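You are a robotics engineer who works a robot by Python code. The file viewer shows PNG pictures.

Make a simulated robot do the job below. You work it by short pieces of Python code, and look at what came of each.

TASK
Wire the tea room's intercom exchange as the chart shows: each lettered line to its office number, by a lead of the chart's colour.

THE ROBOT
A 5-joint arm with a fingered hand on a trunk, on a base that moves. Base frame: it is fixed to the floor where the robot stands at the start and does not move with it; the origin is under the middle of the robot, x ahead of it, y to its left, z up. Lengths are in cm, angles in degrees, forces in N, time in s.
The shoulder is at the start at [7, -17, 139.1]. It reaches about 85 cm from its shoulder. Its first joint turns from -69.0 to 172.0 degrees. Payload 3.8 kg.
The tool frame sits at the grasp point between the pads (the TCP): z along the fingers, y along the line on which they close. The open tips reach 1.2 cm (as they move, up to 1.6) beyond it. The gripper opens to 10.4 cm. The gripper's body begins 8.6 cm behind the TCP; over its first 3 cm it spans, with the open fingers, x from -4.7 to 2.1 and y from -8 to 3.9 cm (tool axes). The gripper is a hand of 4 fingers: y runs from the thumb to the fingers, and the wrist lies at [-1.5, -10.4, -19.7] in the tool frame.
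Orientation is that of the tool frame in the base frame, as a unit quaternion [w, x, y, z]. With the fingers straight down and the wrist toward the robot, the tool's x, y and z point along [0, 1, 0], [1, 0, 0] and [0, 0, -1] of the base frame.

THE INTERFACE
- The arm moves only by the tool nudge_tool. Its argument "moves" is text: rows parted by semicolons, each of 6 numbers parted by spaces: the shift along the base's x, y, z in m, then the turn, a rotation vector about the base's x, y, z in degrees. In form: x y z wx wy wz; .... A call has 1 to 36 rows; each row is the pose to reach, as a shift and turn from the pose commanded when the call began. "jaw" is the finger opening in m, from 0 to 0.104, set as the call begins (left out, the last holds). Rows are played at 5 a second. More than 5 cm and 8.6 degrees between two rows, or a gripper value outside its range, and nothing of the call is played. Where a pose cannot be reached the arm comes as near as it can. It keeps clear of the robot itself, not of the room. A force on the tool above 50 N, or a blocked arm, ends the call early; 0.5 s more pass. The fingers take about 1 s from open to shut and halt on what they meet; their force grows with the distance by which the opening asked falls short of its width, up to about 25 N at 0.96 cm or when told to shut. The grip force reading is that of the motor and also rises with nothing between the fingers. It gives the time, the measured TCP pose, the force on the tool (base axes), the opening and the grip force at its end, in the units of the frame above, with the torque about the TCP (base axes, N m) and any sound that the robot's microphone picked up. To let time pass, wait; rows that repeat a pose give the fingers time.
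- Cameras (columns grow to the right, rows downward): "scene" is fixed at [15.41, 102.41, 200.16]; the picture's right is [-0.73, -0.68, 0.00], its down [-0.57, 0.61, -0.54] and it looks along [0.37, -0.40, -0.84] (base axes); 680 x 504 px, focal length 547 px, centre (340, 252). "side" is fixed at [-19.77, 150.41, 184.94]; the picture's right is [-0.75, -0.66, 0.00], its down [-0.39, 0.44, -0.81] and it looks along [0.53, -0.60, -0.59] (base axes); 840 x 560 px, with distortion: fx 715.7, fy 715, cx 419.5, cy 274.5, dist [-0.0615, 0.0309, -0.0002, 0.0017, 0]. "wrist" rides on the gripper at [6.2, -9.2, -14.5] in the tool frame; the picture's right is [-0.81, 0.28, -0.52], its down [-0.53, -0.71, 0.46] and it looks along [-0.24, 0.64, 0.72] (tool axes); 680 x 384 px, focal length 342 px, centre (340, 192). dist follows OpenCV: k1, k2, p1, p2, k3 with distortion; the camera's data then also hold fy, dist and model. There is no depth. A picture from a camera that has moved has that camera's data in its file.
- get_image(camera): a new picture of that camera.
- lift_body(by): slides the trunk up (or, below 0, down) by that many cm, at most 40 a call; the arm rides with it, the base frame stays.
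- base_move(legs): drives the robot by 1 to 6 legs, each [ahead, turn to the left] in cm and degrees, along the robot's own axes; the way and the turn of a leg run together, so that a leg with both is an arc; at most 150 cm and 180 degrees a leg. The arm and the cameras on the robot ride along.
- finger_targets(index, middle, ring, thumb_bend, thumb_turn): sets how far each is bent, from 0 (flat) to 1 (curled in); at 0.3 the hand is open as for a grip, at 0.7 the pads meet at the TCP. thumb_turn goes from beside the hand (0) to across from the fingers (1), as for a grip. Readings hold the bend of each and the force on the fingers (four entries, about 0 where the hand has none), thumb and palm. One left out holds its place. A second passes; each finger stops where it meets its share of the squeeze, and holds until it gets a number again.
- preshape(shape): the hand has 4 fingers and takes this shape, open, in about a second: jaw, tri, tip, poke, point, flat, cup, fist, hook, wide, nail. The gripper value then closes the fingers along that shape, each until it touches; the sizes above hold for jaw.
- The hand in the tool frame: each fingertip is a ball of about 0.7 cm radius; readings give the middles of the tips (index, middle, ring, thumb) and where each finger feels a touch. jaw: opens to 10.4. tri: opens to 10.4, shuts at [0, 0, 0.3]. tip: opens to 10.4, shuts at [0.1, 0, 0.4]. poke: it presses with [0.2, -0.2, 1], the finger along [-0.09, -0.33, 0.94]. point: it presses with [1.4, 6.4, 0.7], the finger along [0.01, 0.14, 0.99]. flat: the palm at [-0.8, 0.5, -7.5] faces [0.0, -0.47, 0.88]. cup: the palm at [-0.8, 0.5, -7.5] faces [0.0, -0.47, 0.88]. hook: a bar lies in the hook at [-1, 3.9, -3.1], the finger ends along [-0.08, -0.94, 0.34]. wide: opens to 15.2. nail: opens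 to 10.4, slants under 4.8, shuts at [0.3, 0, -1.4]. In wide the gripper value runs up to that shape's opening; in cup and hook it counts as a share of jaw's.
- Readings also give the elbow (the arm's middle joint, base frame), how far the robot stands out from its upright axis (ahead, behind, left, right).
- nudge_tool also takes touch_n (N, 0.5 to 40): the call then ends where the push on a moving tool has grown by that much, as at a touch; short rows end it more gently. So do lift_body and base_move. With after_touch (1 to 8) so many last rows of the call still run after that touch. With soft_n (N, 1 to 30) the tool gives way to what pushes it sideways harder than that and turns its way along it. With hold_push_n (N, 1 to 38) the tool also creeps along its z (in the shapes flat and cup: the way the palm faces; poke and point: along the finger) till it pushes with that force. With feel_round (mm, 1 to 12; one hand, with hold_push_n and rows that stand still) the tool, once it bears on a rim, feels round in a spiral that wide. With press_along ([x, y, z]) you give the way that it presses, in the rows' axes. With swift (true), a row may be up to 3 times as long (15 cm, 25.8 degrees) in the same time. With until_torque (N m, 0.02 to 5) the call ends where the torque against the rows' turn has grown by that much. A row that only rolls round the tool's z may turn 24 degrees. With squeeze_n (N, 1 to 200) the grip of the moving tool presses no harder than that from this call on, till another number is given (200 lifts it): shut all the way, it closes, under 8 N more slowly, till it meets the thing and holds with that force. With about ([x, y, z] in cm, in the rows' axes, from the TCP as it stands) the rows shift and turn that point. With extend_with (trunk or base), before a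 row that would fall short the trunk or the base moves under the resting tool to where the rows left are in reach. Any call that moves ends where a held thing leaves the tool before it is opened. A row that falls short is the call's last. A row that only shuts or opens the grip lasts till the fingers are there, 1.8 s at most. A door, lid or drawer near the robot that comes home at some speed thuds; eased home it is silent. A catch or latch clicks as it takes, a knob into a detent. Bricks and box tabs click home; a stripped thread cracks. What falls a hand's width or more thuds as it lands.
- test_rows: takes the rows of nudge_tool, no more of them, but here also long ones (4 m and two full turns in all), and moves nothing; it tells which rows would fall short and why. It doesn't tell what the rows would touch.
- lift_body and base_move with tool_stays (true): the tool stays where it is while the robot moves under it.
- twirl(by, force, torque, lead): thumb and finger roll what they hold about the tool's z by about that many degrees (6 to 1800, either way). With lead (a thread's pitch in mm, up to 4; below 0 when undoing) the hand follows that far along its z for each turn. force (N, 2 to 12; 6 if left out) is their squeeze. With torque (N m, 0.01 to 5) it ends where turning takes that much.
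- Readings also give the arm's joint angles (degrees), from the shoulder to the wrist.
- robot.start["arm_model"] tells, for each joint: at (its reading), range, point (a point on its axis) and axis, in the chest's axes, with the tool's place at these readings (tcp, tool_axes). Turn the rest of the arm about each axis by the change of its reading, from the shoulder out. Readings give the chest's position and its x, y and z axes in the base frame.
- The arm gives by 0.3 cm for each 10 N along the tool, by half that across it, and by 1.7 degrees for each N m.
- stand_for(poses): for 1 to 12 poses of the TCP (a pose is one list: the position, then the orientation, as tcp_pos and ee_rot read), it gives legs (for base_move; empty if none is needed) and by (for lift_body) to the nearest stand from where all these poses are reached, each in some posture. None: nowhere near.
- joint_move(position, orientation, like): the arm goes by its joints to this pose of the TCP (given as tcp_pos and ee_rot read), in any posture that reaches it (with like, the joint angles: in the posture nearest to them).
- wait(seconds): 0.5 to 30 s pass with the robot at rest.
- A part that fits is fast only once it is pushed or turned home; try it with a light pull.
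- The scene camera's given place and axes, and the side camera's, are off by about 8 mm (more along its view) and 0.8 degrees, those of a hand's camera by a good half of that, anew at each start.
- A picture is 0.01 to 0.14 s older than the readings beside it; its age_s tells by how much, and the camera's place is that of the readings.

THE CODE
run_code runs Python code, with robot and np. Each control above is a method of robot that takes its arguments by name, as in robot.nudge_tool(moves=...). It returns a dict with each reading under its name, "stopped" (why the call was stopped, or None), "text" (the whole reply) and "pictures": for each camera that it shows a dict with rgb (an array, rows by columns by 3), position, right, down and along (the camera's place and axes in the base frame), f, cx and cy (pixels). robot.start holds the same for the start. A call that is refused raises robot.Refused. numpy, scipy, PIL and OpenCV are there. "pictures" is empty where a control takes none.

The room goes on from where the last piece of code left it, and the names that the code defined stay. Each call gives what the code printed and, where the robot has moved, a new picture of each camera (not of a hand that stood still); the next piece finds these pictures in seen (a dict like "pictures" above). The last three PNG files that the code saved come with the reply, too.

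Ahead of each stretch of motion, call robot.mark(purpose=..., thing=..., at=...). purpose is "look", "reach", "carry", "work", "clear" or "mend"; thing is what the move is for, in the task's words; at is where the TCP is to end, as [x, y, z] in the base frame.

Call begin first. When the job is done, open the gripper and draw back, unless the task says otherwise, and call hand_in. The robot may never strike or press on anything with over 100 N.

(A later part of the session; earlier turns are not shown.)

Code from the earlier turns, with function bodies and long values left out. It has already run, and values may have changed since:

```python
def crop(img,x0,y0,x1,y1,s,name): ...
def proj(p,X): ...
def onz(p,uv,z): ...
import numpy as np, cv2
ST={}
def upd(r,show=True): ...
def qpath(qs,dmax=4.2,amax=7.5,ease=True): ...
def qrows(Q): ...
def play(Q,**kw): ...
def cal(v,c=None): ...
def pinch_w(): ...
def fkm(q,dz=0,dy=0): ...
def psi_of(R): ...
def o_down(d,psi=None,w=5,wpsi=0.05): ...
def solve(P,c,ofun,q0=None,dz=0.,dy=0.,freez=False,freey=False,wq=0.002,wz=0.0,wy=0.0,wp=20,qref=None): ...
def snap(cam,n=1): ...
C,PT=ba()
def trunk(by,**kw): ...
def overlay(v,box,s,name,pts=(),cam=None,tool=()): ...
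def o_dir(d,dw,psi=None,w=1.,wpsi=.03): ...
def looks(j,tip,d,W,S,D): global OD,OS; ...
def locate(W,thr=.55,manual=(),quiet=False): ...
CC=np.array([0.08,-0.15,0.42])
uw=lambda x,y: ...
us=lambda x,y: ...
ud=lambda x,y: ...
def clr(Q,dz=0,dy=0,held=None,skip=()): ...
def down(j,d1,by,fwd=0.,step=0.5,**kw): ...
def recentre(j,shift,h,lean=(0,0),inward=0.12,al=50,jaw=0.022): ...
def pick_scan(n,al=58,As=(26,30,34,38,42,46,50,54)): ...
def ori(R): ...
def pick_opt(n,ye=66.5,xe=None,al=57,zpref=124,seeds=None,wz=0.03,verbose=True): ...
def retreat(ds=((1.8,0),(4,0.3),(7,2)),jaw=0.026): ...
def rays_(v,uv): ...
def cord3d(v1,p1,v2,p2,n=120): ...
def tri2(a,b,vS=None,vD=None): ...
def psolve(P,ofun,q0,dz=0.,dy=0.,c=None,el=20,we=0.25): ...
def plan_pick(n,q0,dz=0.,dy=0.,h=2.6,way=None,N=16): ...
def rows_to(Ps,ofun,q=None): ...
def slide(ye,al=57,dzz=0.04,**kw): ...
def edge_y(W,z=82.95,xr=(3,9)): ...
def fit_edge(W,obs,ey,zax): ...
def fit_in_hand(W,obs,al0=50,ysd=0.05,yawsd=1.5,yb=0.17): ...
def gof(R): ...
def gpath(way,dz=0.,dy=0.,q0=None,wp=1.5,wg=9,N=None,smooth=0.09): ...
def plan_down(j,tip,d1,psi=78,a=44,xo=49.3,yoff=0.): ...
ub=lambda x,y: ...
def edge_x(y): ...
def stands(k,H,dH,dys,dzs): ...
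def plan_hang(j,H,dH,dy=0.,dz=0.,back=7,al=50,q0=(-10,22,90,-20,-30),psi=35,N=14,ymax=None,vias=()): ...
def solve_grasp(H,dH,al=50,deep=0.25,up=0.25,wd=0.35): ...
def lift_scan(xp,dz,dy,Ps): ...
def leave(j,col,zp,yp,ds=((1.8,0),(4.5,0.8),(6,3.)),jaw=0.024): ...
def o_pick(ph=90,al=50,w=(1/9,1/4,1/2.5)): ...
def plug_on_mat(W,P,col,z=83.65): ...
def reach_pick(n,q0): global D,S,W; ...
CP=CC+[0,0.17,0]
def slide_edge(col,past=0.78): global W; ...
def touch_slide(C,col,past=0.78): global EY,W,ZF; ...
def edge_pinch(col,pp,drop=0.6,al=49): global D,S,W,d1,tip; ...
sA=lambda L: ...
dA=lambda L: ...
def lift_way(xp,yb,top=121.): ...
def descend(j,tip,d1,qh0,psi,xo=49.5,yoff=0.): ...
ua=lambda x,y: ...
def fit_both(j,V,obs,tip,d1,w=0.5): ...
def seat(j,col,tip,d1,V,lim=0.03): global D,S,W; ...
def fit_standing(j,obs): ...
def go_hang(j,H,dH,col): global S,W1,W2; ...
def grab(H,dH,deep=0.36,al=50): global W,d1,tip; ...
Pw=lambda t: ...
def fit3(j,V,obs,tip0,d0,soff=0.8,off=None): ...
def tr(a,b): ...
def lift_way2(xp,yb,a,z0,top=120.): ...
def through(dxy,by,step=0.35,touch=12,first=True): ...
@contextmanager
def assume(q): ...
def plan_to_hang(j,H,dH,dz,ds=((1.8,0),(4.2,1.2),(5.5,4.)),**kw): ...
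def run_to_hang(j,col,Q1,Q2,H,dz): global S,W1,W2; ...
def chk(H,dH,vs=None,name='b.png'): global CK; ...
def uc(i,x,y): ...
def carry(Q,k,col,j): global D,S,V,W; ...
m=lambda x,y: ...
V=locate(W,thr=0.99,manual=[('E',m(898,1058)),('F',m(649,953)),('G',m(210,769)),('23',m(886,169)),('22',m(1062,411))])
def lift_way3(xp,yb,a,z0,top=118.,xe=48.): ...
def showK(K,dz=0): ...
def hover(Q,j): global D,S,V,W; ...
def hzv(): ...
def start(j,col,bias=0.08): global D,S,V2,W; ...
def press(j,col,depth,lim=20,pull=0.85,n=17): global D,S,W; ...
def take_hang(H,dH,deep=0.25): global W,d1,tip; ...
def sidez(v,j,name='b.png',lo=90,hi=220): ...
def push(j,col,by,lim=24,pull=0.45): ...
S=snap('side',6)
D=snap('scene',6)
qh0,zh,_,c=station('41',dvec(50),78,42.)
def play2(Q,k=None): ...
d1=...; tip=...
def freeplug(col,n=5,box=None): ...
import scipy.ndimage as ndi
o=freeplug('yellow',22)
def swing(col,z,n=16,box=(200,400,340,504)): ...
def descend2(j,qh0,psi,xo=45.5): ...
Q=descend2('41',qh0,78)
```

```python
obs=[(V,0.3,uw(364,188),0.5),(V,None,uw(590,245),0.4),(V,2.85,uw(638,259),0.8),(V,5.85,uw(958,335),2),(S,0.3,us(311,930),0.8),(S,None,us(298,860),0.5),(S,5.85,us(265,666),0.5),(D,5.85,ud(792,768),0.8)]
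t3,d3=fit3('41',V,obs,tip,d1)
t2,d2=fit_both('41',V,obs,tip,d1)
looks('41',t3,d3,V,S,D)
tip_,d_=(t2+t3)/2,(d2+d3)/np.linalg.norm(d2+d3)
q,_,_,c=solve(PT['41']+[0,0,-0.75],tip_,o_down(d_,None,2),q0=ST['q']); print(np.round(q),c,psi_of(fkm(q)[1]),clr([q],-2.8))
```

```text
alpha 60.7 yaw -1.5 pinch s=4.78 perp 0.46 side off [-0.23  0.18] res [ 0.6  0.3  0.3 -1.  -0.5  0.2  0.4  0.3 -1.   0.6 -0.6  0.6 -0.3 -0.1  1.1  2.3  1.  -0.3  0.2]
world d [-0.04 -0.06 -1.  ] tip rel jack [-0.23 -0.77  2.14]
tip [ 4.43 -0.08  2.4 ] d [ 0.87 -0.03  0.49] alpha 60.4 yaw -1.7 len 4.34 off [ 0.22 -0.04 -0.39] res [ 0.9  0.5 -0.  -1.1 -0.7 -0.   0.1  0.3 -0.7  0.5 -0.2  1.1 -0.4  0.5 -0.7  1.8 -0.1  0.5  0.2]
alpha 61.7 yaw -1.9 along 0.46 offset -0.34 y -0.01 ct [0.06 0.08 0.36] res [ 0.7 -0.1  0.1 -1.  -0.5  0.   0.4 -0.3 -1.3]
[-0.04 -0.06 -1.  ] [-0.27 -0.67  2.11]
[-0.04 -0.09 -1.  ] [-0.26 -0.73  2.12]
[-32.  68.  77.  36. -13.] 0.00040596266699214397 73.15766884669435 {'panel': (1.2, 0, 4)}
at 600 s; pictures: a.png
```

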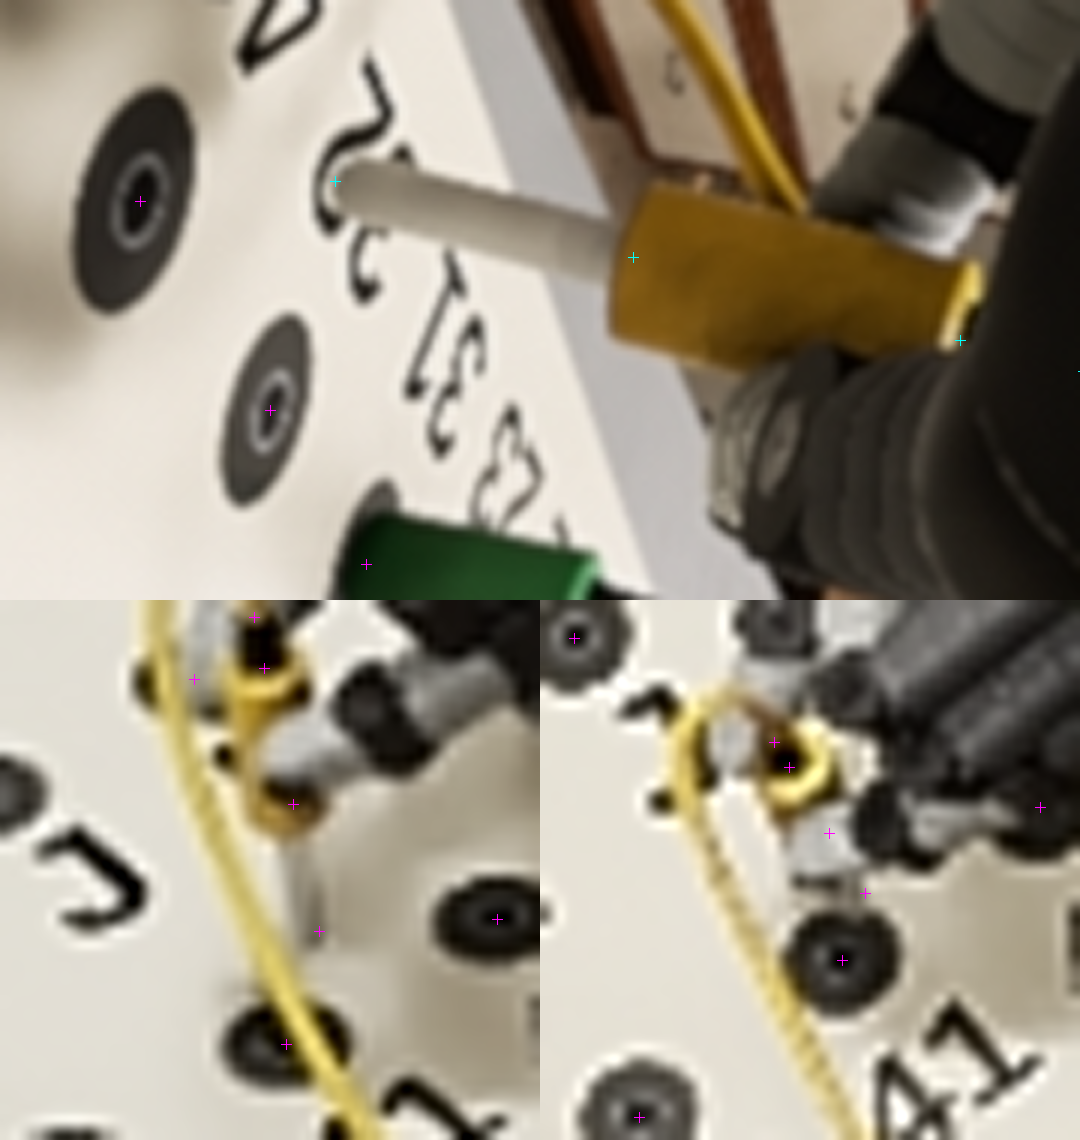

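```python
tip,d1=tip_,d_
start('41','yellow',bias=0.05)
```

```text
enter [-32.3  67.6  76.8  35.9 -12.9] 0.004 psi 73
t602.4 p[62.4  83.39 92.01] q[-32.7  68.7  76.3  37.6 -12.3] b[10.94 39.87 90.8 ] z132.01 F[-0.4 -0.6 -1.3] w1.27 g5.3 STOP: stopped in row 5: the force on the tool changed by as much as was asked; the commanded pose now lies on the row's line, as far along as the tool got
   > touch: [-, -, -, [0.13, -0.38, -0.49]]
   > joints allow a turn about the tool's z of: [0.0, 0.0]
   > stopped in row 5: the force on the tool changed by as much as was asked; the commanded pose now lies on the row's line, as far along as the tool got
Traceback (most recent call last):
  File "code312", line 2, in <module>
    start('41','yellow',bias=0.05)
    ~~~~~^^^^^^^^^^^^^^^^^^^^^^^^^
  File "code285", line 7, in start
    depth,r=enter(j,tip,d1,V['shift'][:3]-bias*hzv(),depth=0.75)
            ~~~~~^^^^^^^^^^^^^^^^^^^^^^^^^^^^^^^^^^^^^^^^^^^^^^^
  File "code138", line 7, in enter
    e=ST['p']+ST['R']@tip+shift[:3]-PT[j];print('tip rel. jack',e,'offset %.2f'%offset(r,d1))
                                                                  ~~~~~~~~~~~~~^~~~~~~~~~~~~
TypeError: must be real number, not NoneType
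at 602 s; pictures: scene, wrist, side
```

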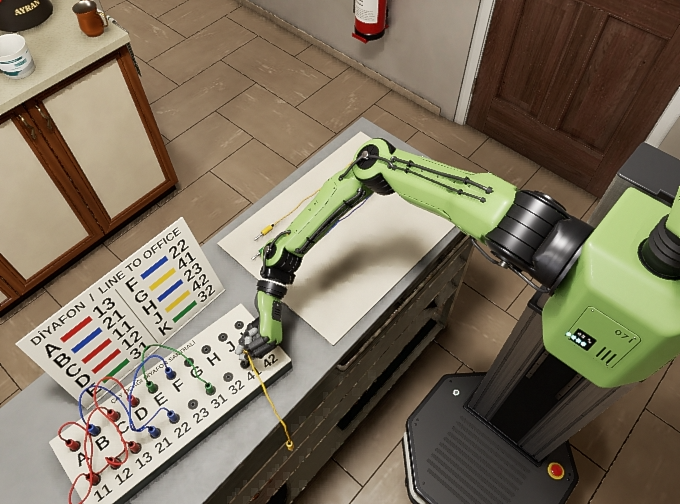

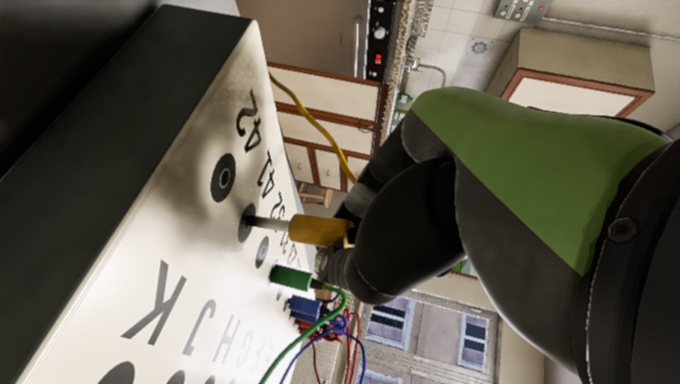

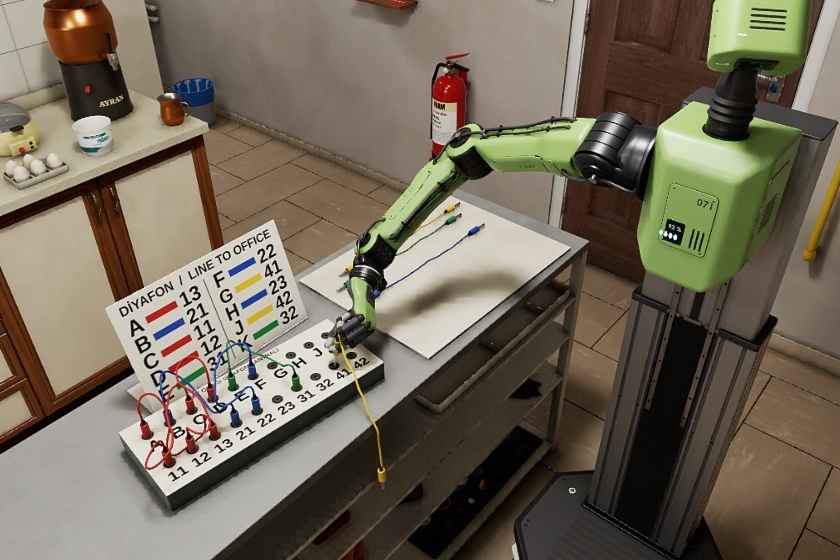

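```python
print(ST['tips'],ST['finger forces'],ST['bend'])
W=snap('wrist',4);S=snap('side',8);D=snap('scene',8)
V2=locate(W); looks('41',tip,d1,V2,S,D)
overlay(W,(200,140,420,310),5,'b.png');
```

```text
[[ 0.26  0.56  0.17]
 [-0.76 -0.2  -5.75]
 [-2.67 -0.5  -6.57]
 [ 0.01 -0.68  0.16]] [0.1, 0.0, 0.0, 0.0, 1.2, 0.0] [0.71, 1.0, 1.0, 0.66, 1.0]
42 0.64 [ 0.12 -0.16]; 
shift [-0.07  0.05  0.06 -0.01  0.01 -0.01] res [ 0.1 -0. ]
at 606 s; pictures: a.png, b.png
```

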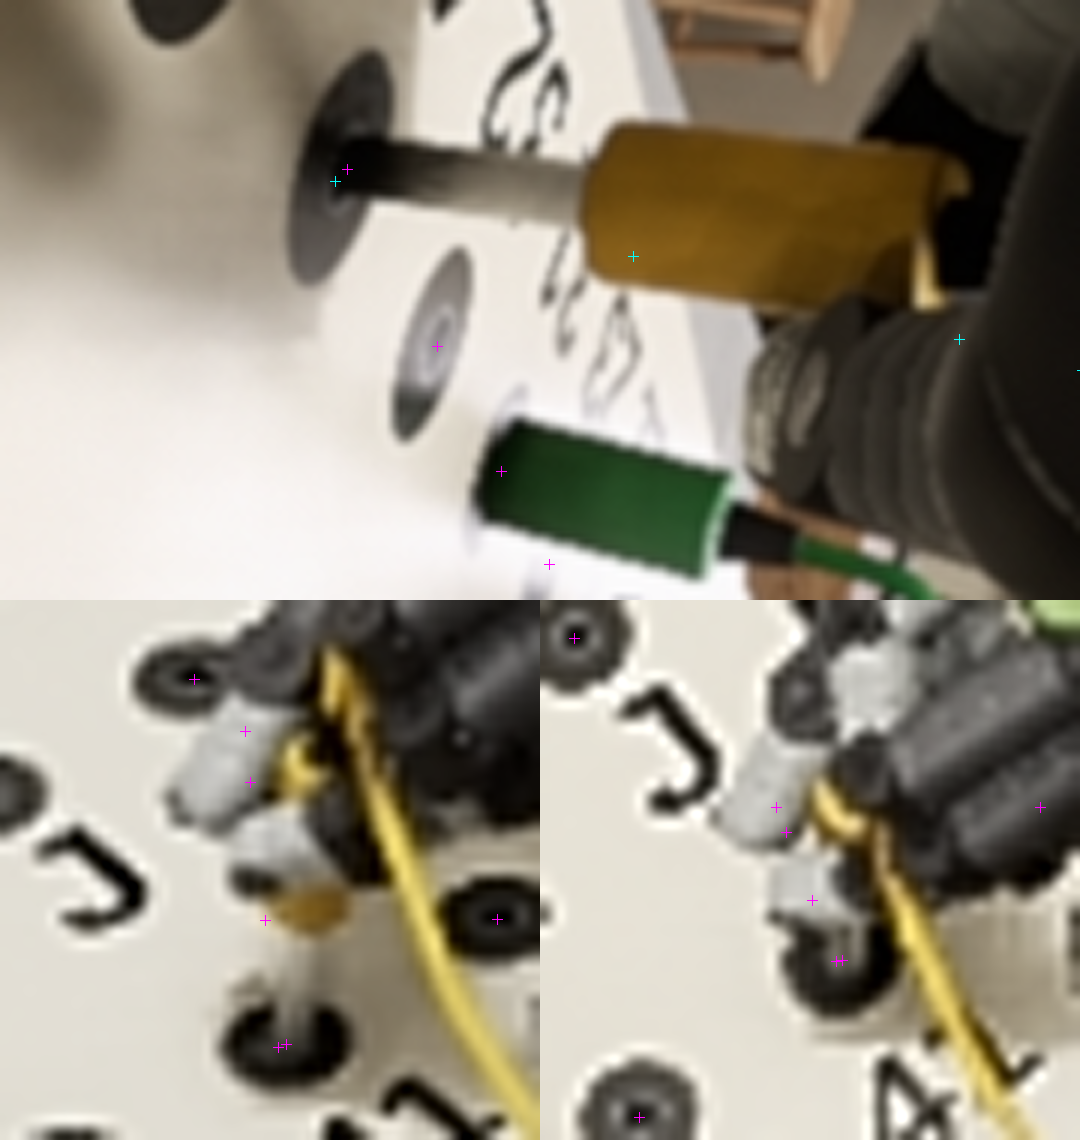

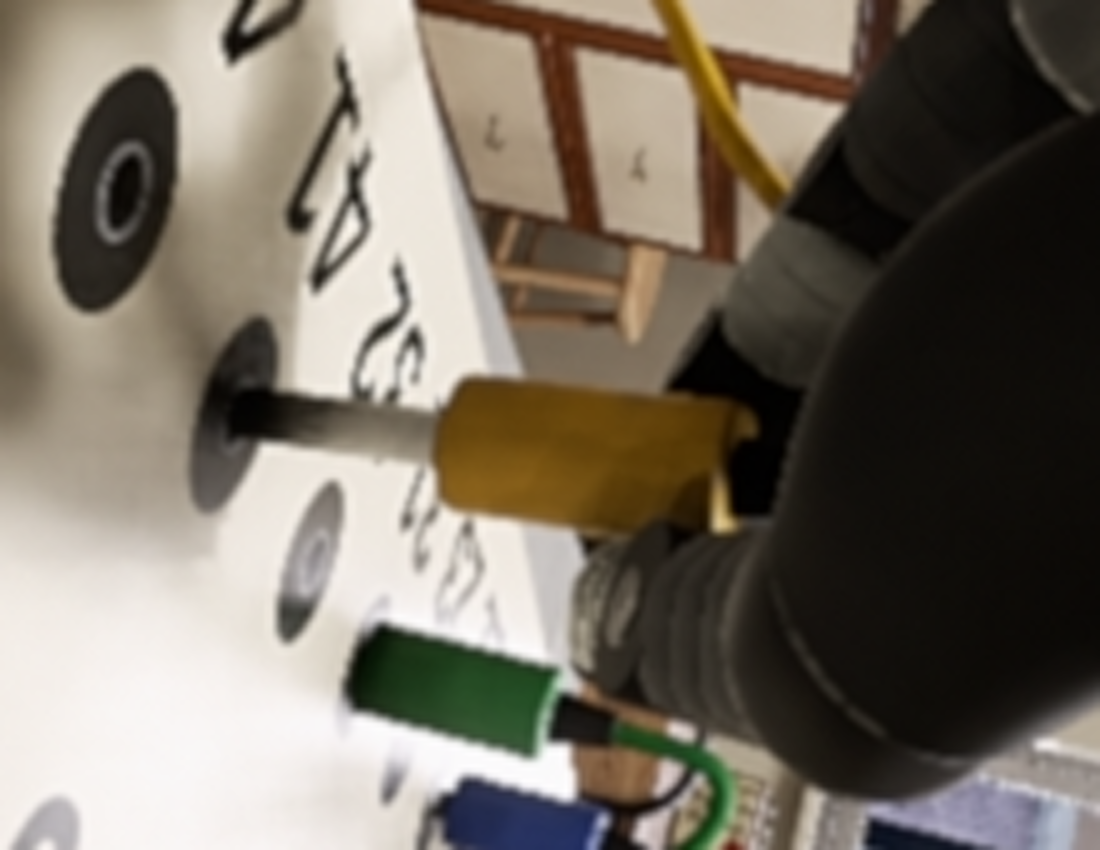

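```python
V2=locate(W,thr=0.6,manual=[('32',uw(440,340))])
obs=[(V2,None,uw(390,170),0.5),(V2,None,uw(570,192),0.4),(V2,2.85,uw(611,202),0.8),(V2,5.85,uw(940,234),1.5),(S,5.85,us(314,768),0.7),(S,2.85,us(310,903),0.8),(S,None,us(297,980),0.6),(D,5.85,ud(846,808),0.8)]
T,dw=fit_standing('41',obs)
print(T-PT['41'],dw)
for s in (4.35,4.6): print(s,'tool',V2['tR'].T@(T-s*dw-V2['tp']))
print('d tool',V2['tR'].T@dw, psi_of(ST['R']))
P=np.array([T-s*dw for s in (0,2.85,5.85,6.95)])
tt=V2['tR'].T@(T-V2['tp']); dt=V2['tR'].T@dw
looks('41',tt,dt,V2,S,D)
```

```text
42 0.64 [ 0.12 -0.16]; 
shift [-0.02 -0.    0.08 -0.07  0.01 -0.18] res [-0.3  0.5  0.3 -0.3]
depth 0.23 lean deg [ -3.11 -10.86] [-0.2  0.4  0.2 -0.7  0.3  0.9  0.9  0.2 -0.7  1.4 -0.1  0.8  0.   0.1 -0.2]
[ 0.01 -0.01 -0.23] [ 0.05  0.19 -0.98]
4.35 tool [ 1.31  0.14 -0.45]
4.6 tool [ 1.11  0.15 -0.61]
d tool [ 0.76 -0.03  0.65] 74.57401860853473
at 606 s; pictures: a.png
```

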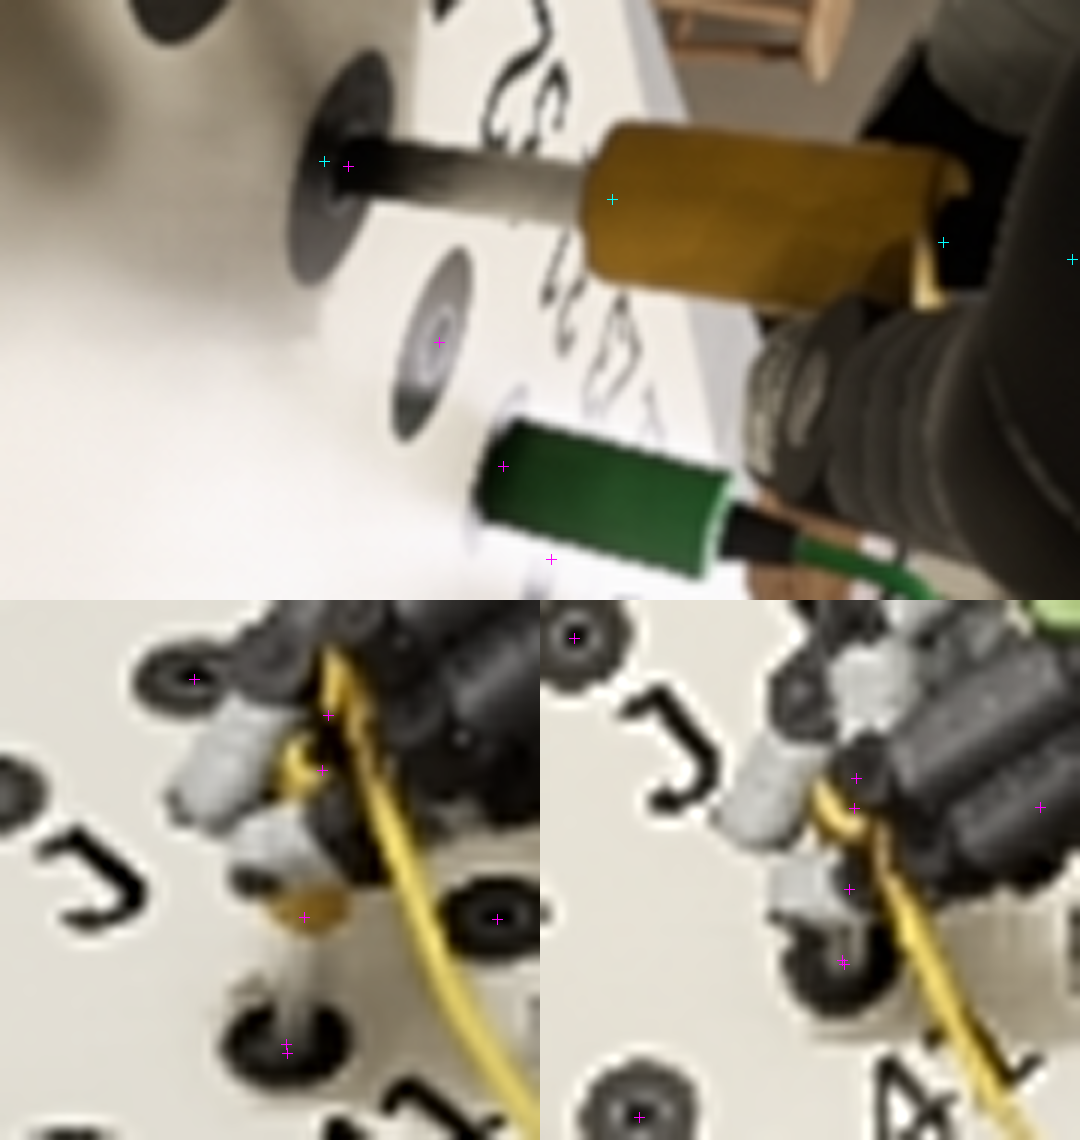

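```python
r=upd(robot.wait(seconds=0.6)); print(r['finger forces'],r['fingertips'],r['bend'])
W=snap('wrist',4);S=snap('side',12);D=snap('scene',12)
c=proj(cal(S),PT['41'][None])[0]; crop(S['rgb'],int(c[0])-25,int(c[1])-50,int(c[0])+35,int(c[1])+15,16,'a.png')
c=proj(cal(D),PT['41'][None])[0]; crop(D['rgb'],int(c[0])-25,int(c[1])-45,int(c[0])+35,int(c[1])+15,16,'b.png')
```

```text
t606.6 p[62.41 83.37 92.01] q[-32.7  68.7  76.3  37.7 -12.3] b[10.94 39.86 90.8 ] z132.01 F[-0.2 -0.2  0.8] w0.70 g3.3 
   > mean force: [-0.04, 0.0, 0.09]
   > touch: [[0.43, 0.71, -0.55], -, -, [0.3, -0.47, -0.79]]
[0.5, 0.0, 0.0, 0.0, 0.5, 0.1] [[0.06, 0.83, 0.31], [-0.84, -0.31, -5.3], [-2.5, -0.63, -6.01], [0.01, -0.85, 0.17]] [0.7, 0.97, 0.99, 0.68, 1.0]
at 607 s; pictures: scene, wrist, side, a.png, b.png
```

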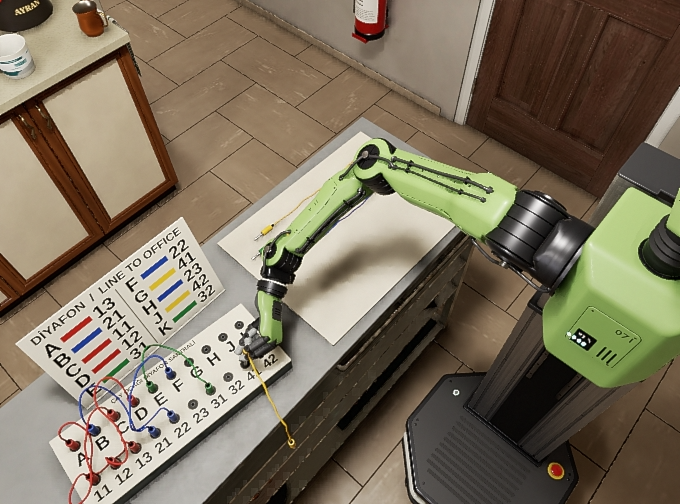

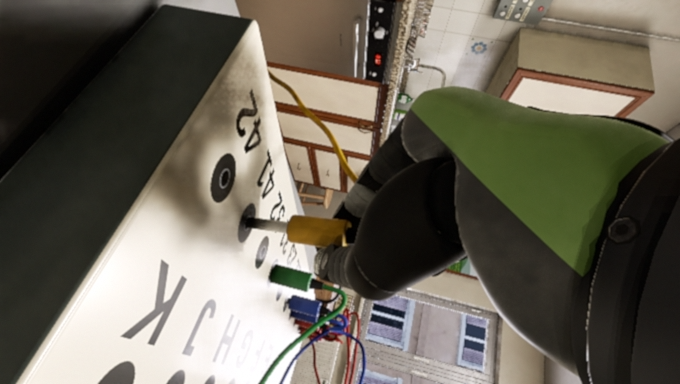

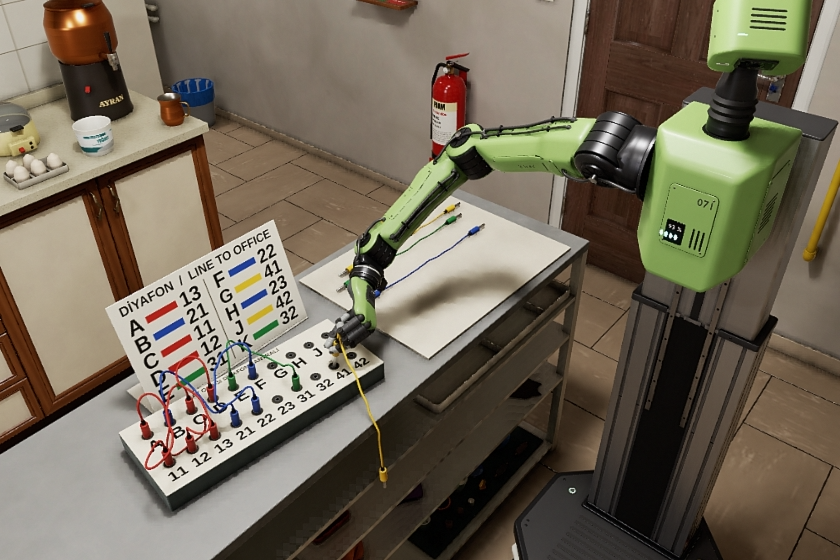

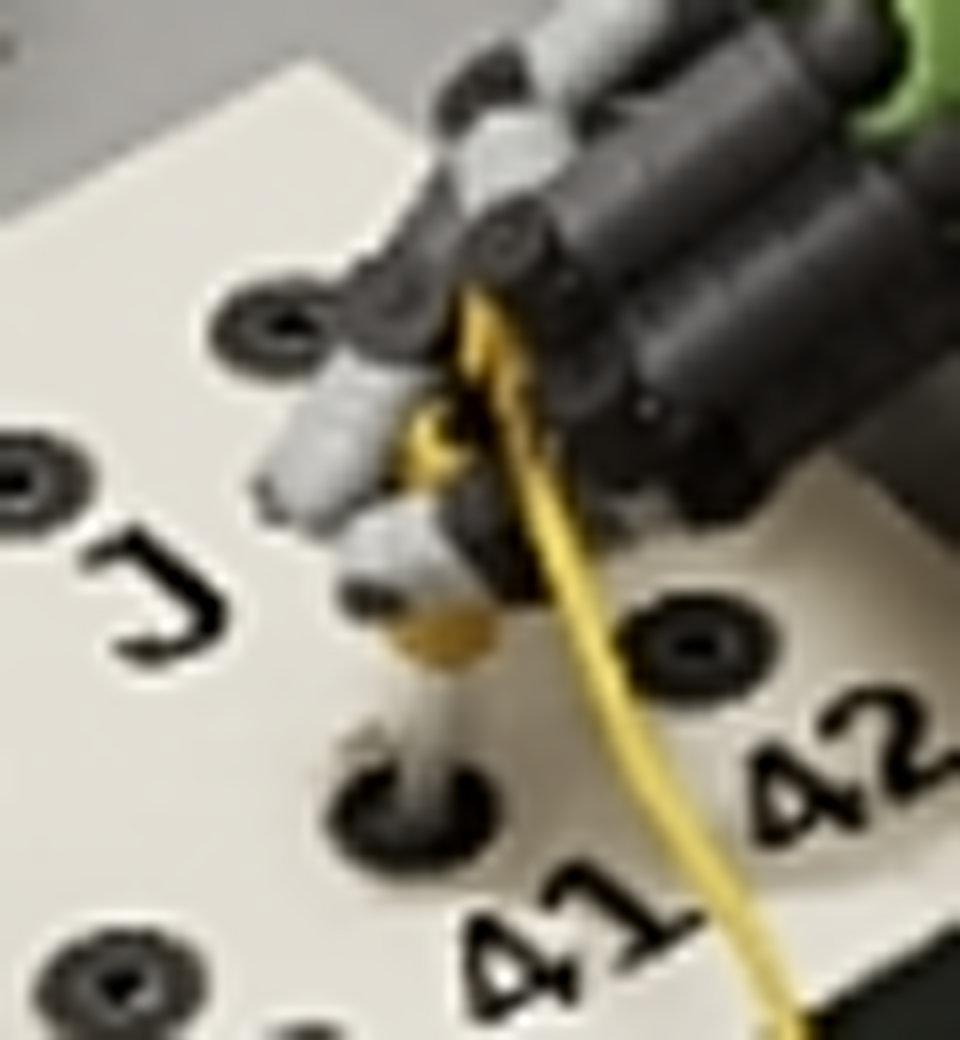

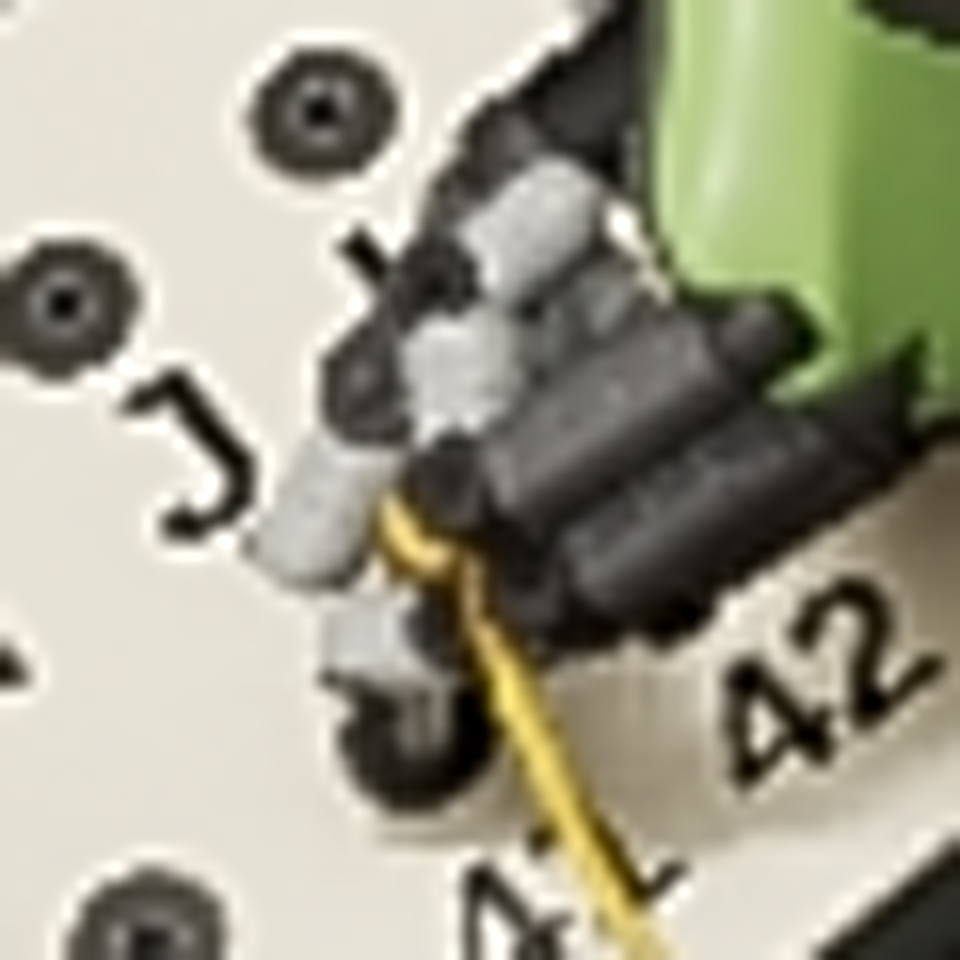

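```python
V2=locate(W,thr=0.6,manual=[('32',uw(440,340))])
tip,d1=tt,dt
robot.mark(purpose='mend',thing='yellow plug at jack 41, set upright',at=[62.4,84.4,91.8])
p0,R0=fkm(ST['q']); T0=p0+R0@tip; dw0=R0@d1; print(T0-PT['41'],dw0)
qs=[];q=ST['q']
for f in (0.2,0.45,0.7,0.9,1.0):
    dd_=dw0*(1-f)+np.array([0,0,-1.])*f; dd_/=np.linalg.norm(dd_)
    q,_,_,c=solve(T0+[0,0,-0.2*f],tip,o_dir(d1,dd_,None,2),q0=q); qs.append(q); print(np.round(q,1),round(c,3),round(psi_of(fkm(q)[1])))
print(clr(qs), robot.test_rows(moves=qrows(qs))['text'][:30])
```

```text
42 0.64 [ 0.12 -0.17]; 
shift [-0.02 -0.    0.08 -0.07  0.01 -0.18] res [-0.3  0.5  0.3 -0.3]
[ 0.06 -0.14 -0.31] [ 0.05  0.18 -0.98]
[-33.2  69.7  77.5  35.2  -9.4] 0.0 73
[-33.8  71.   79.1  31.8  -5.7] 0.0 71
[-34.5  72.4  80.9  27.9  -1.8] 0.0 69
[-35.   73.5  82.5  24.2   1.4] 0.0 66
[-35.3  74.   83.4  22.2   3.1] 0.0 64
{} every row is in reach
fingerti
at 607 s; pictures: scene, wrist, side
```

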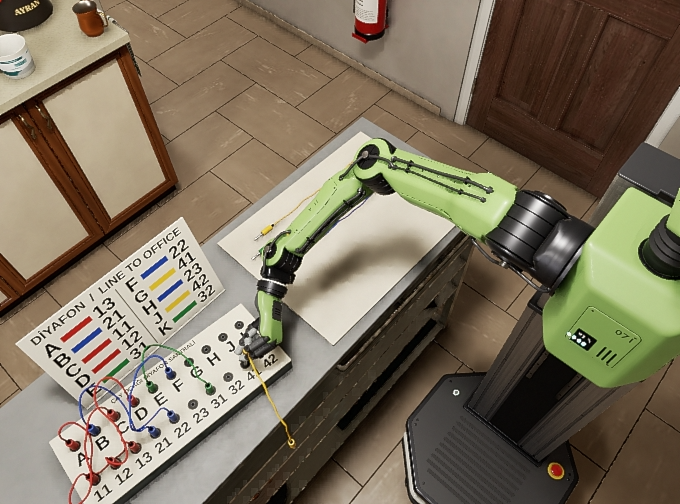

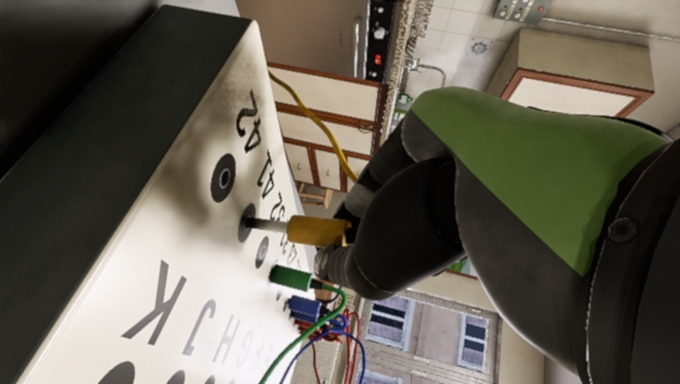

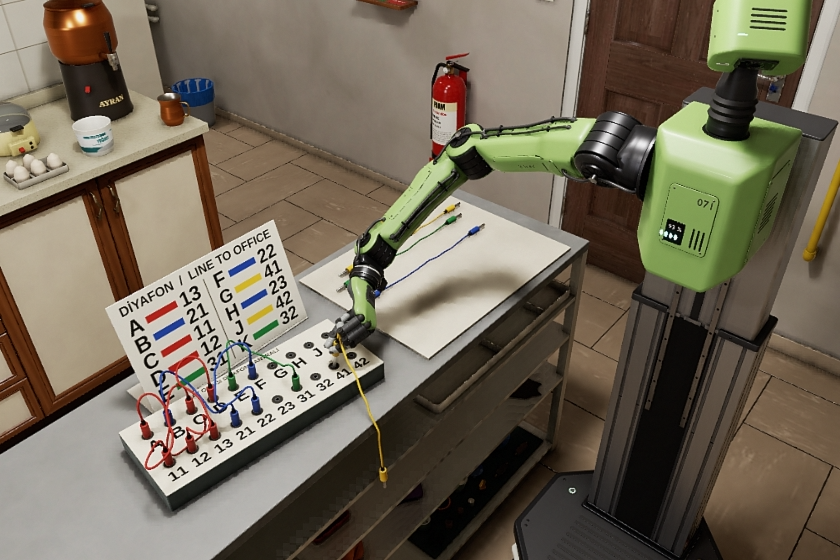

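```python
Qs=qpath([ST['q']]+qs,dmax=0.25,amax=1.4); print(len(Qs))
r=play(Qs); print(r['finger forces'],ST['tips'][[0,3]])
W=snap('wrist',4);S=snap('side',8);D=snap('scene',8)
V2=locate(W); looks('41',tip,d1,V2,S,D)
```

```text
12
t609.7 p[62.75 84.26 91.65] q[-35.4  74.1  83.6  21.8   3.2] b[10.94 39.86 90.8 ] z132.01 F[-0.4  0.4 -0.2] w0.70 g3.4 
   > touch: [[0.38, 0.69, -0.49], -, -, [0.22, -0.49, -0.73]]
   > joints allow a turn about the tool's z of: [0.0, 0.0]
[0.6, 0.0, 0.1, 0.1, 0.7, 0.0] [[ 0.06  0.83  0.31]
 [ 0.01 -0.85  0.17]]
42 0.74 [-0.09 -0.09]; 
shift [ 0.09  0.06  0.02 -0.   -0.01  0.01] res [0.  0.1]
at 610 s; pictures: scene, wrist, side, a.png
```

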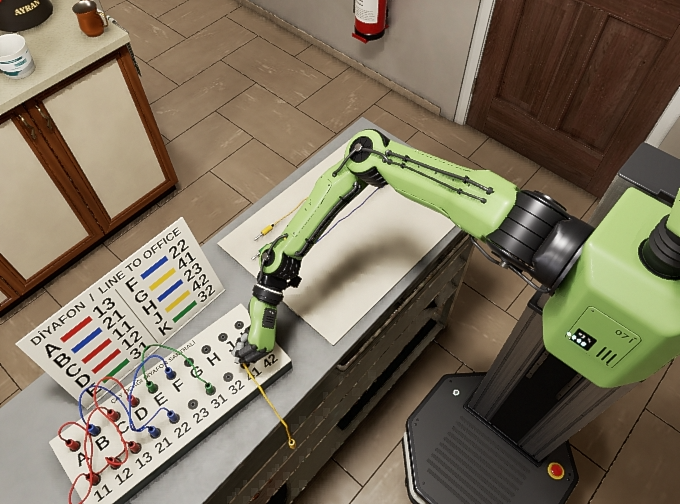

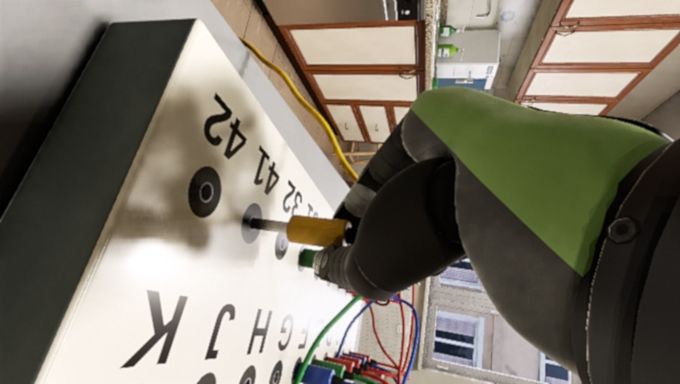

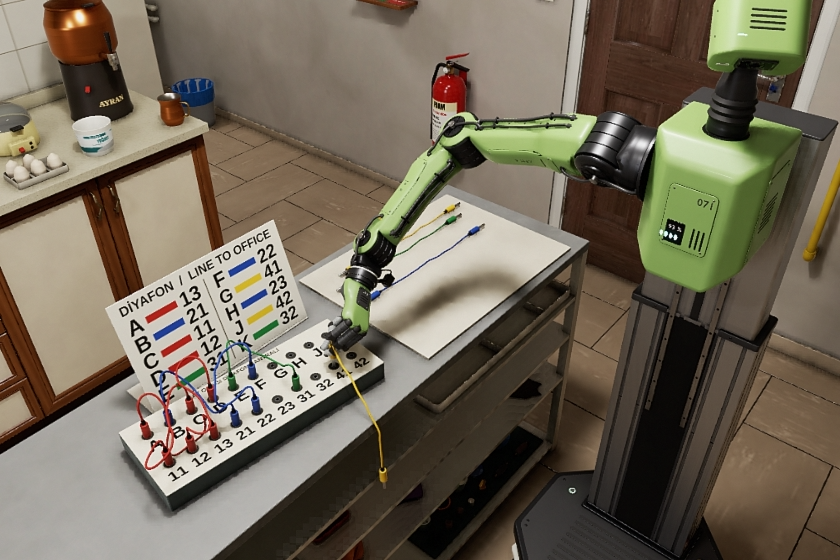

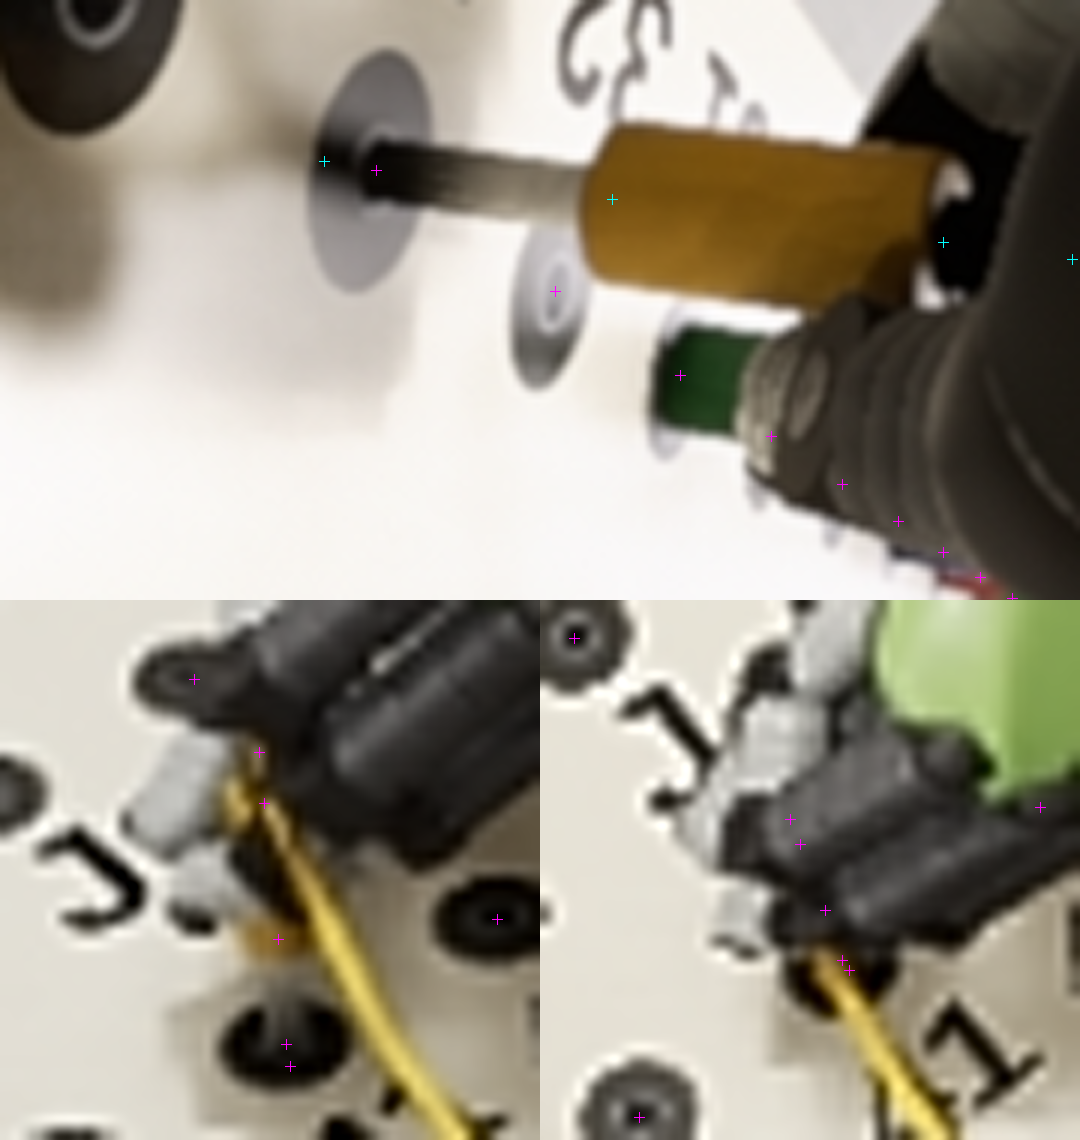

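```python
r=trunk(-0.65); print(r['finger forces'])
W=snap('wrist',4);S=snap('side',8);D=snap('scene',8)
V2=locate(W); looks('41',tip,d1,V2,S,D)
```

```text
t610.7 p[62.75 84.19 91.07] q[-35.4  74.2  83.5  21.9   3.3] b[10.94 39.86 90.8 ] z131.42 F[-0.3  0.8  1.3] w0.59 g3.4 
   > touch: [[0.4, 0.68, -0.51], -, -, [0.23, -0.45, -0.63]]
[1.0, 0.0, 0.1, 0.1, 1.1, 0.1]
42 0.74 [-0.08 -0.16]; 
shift [ 0.09  0.1   0.04 -0.   -0.01  0.01] res [0.1 0.1]
at 611 s; pictures: scene, wrist, side, a.png
```

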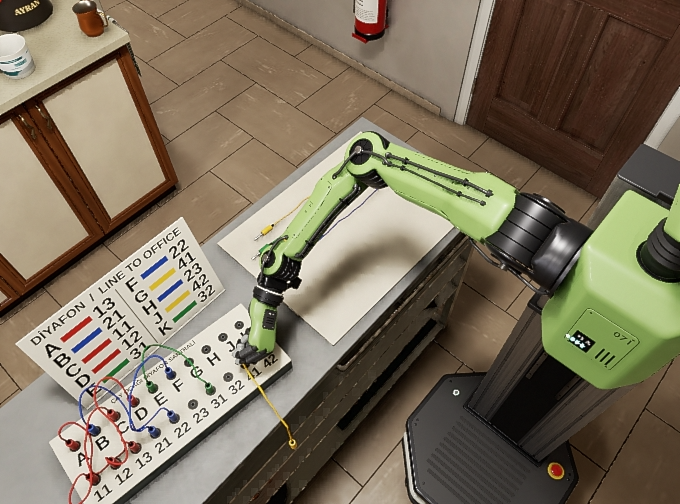

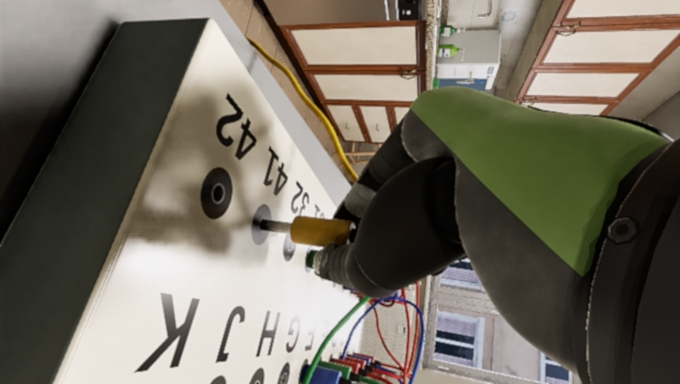

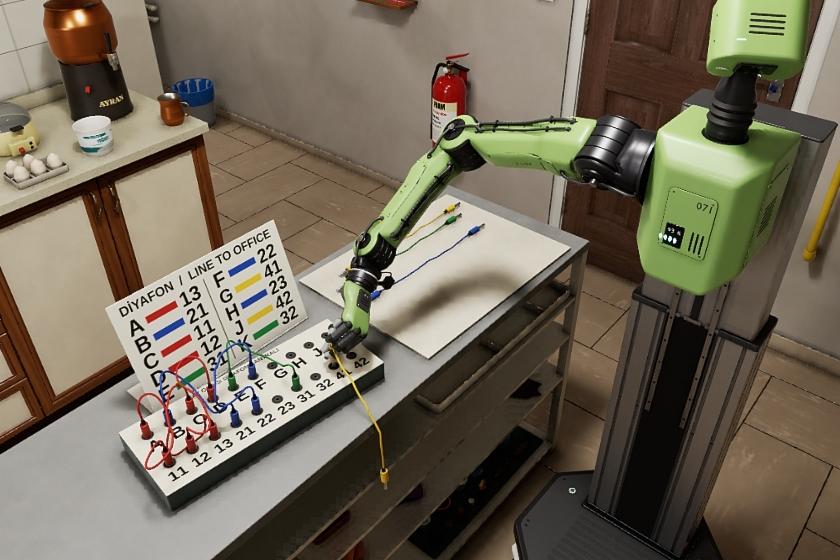

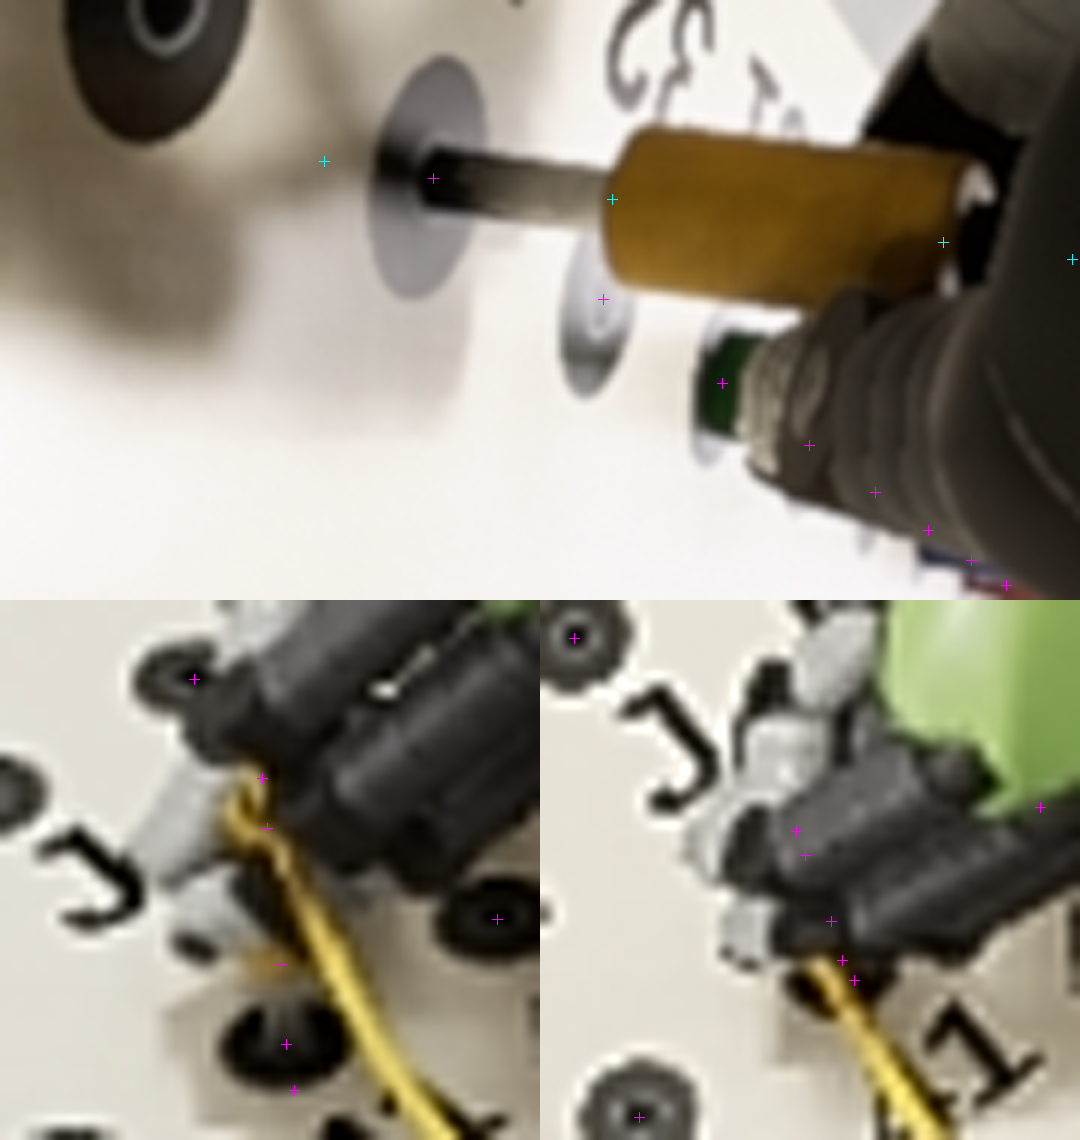

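```python
robot.mark(purpose='mend',thing='yellow plug in jack 41, regrip',at=[62.1,83.2,91.0])
r=recentre('41',np.array([0.08,0.08,0.04]),3.6,inward=0.1,al=50,jaw=0.021)
W=snap('wrist',4);S=snap('side',8);D=snap('scene',8)
V2=locate(W)
d1=ST['R'].T@np.array([0,0,-1.]); tip=CP+4.6*d1
looks('41',tip,d1,V2,S,D)
print('CC rel',V2['tp']+V2['tR']@CC-PT['41'], ST['p']+ST['R']@CC-PT['41'],hzv())
```

```text
[-38.   76.2  83.1  26.7   0. ] 0.001 69.26996342070761
t612.5 p[61.76 83.09 90.89] q[-38.1  76.2  83.   27.   -0.1] b[10.94 39.86 90.8 ] z131.30 F[-0.4 -0.1  0.3] w2.04 g0.1 
   > joints allow a turn about the tool's z of: [0.0, 0.0]
42 0.73 [-0.04  0.04]; 
shift [ 0.04 -0.01 -0.01  0.   -0.    0.  ] res [-0.  0.]
CC rel [-0.02  0.    3.47] [-0.12 -0.07  3.42] [0.35 0.94 0.  ]
at 613 s; pictures: scene, wrist, side, a.png
```

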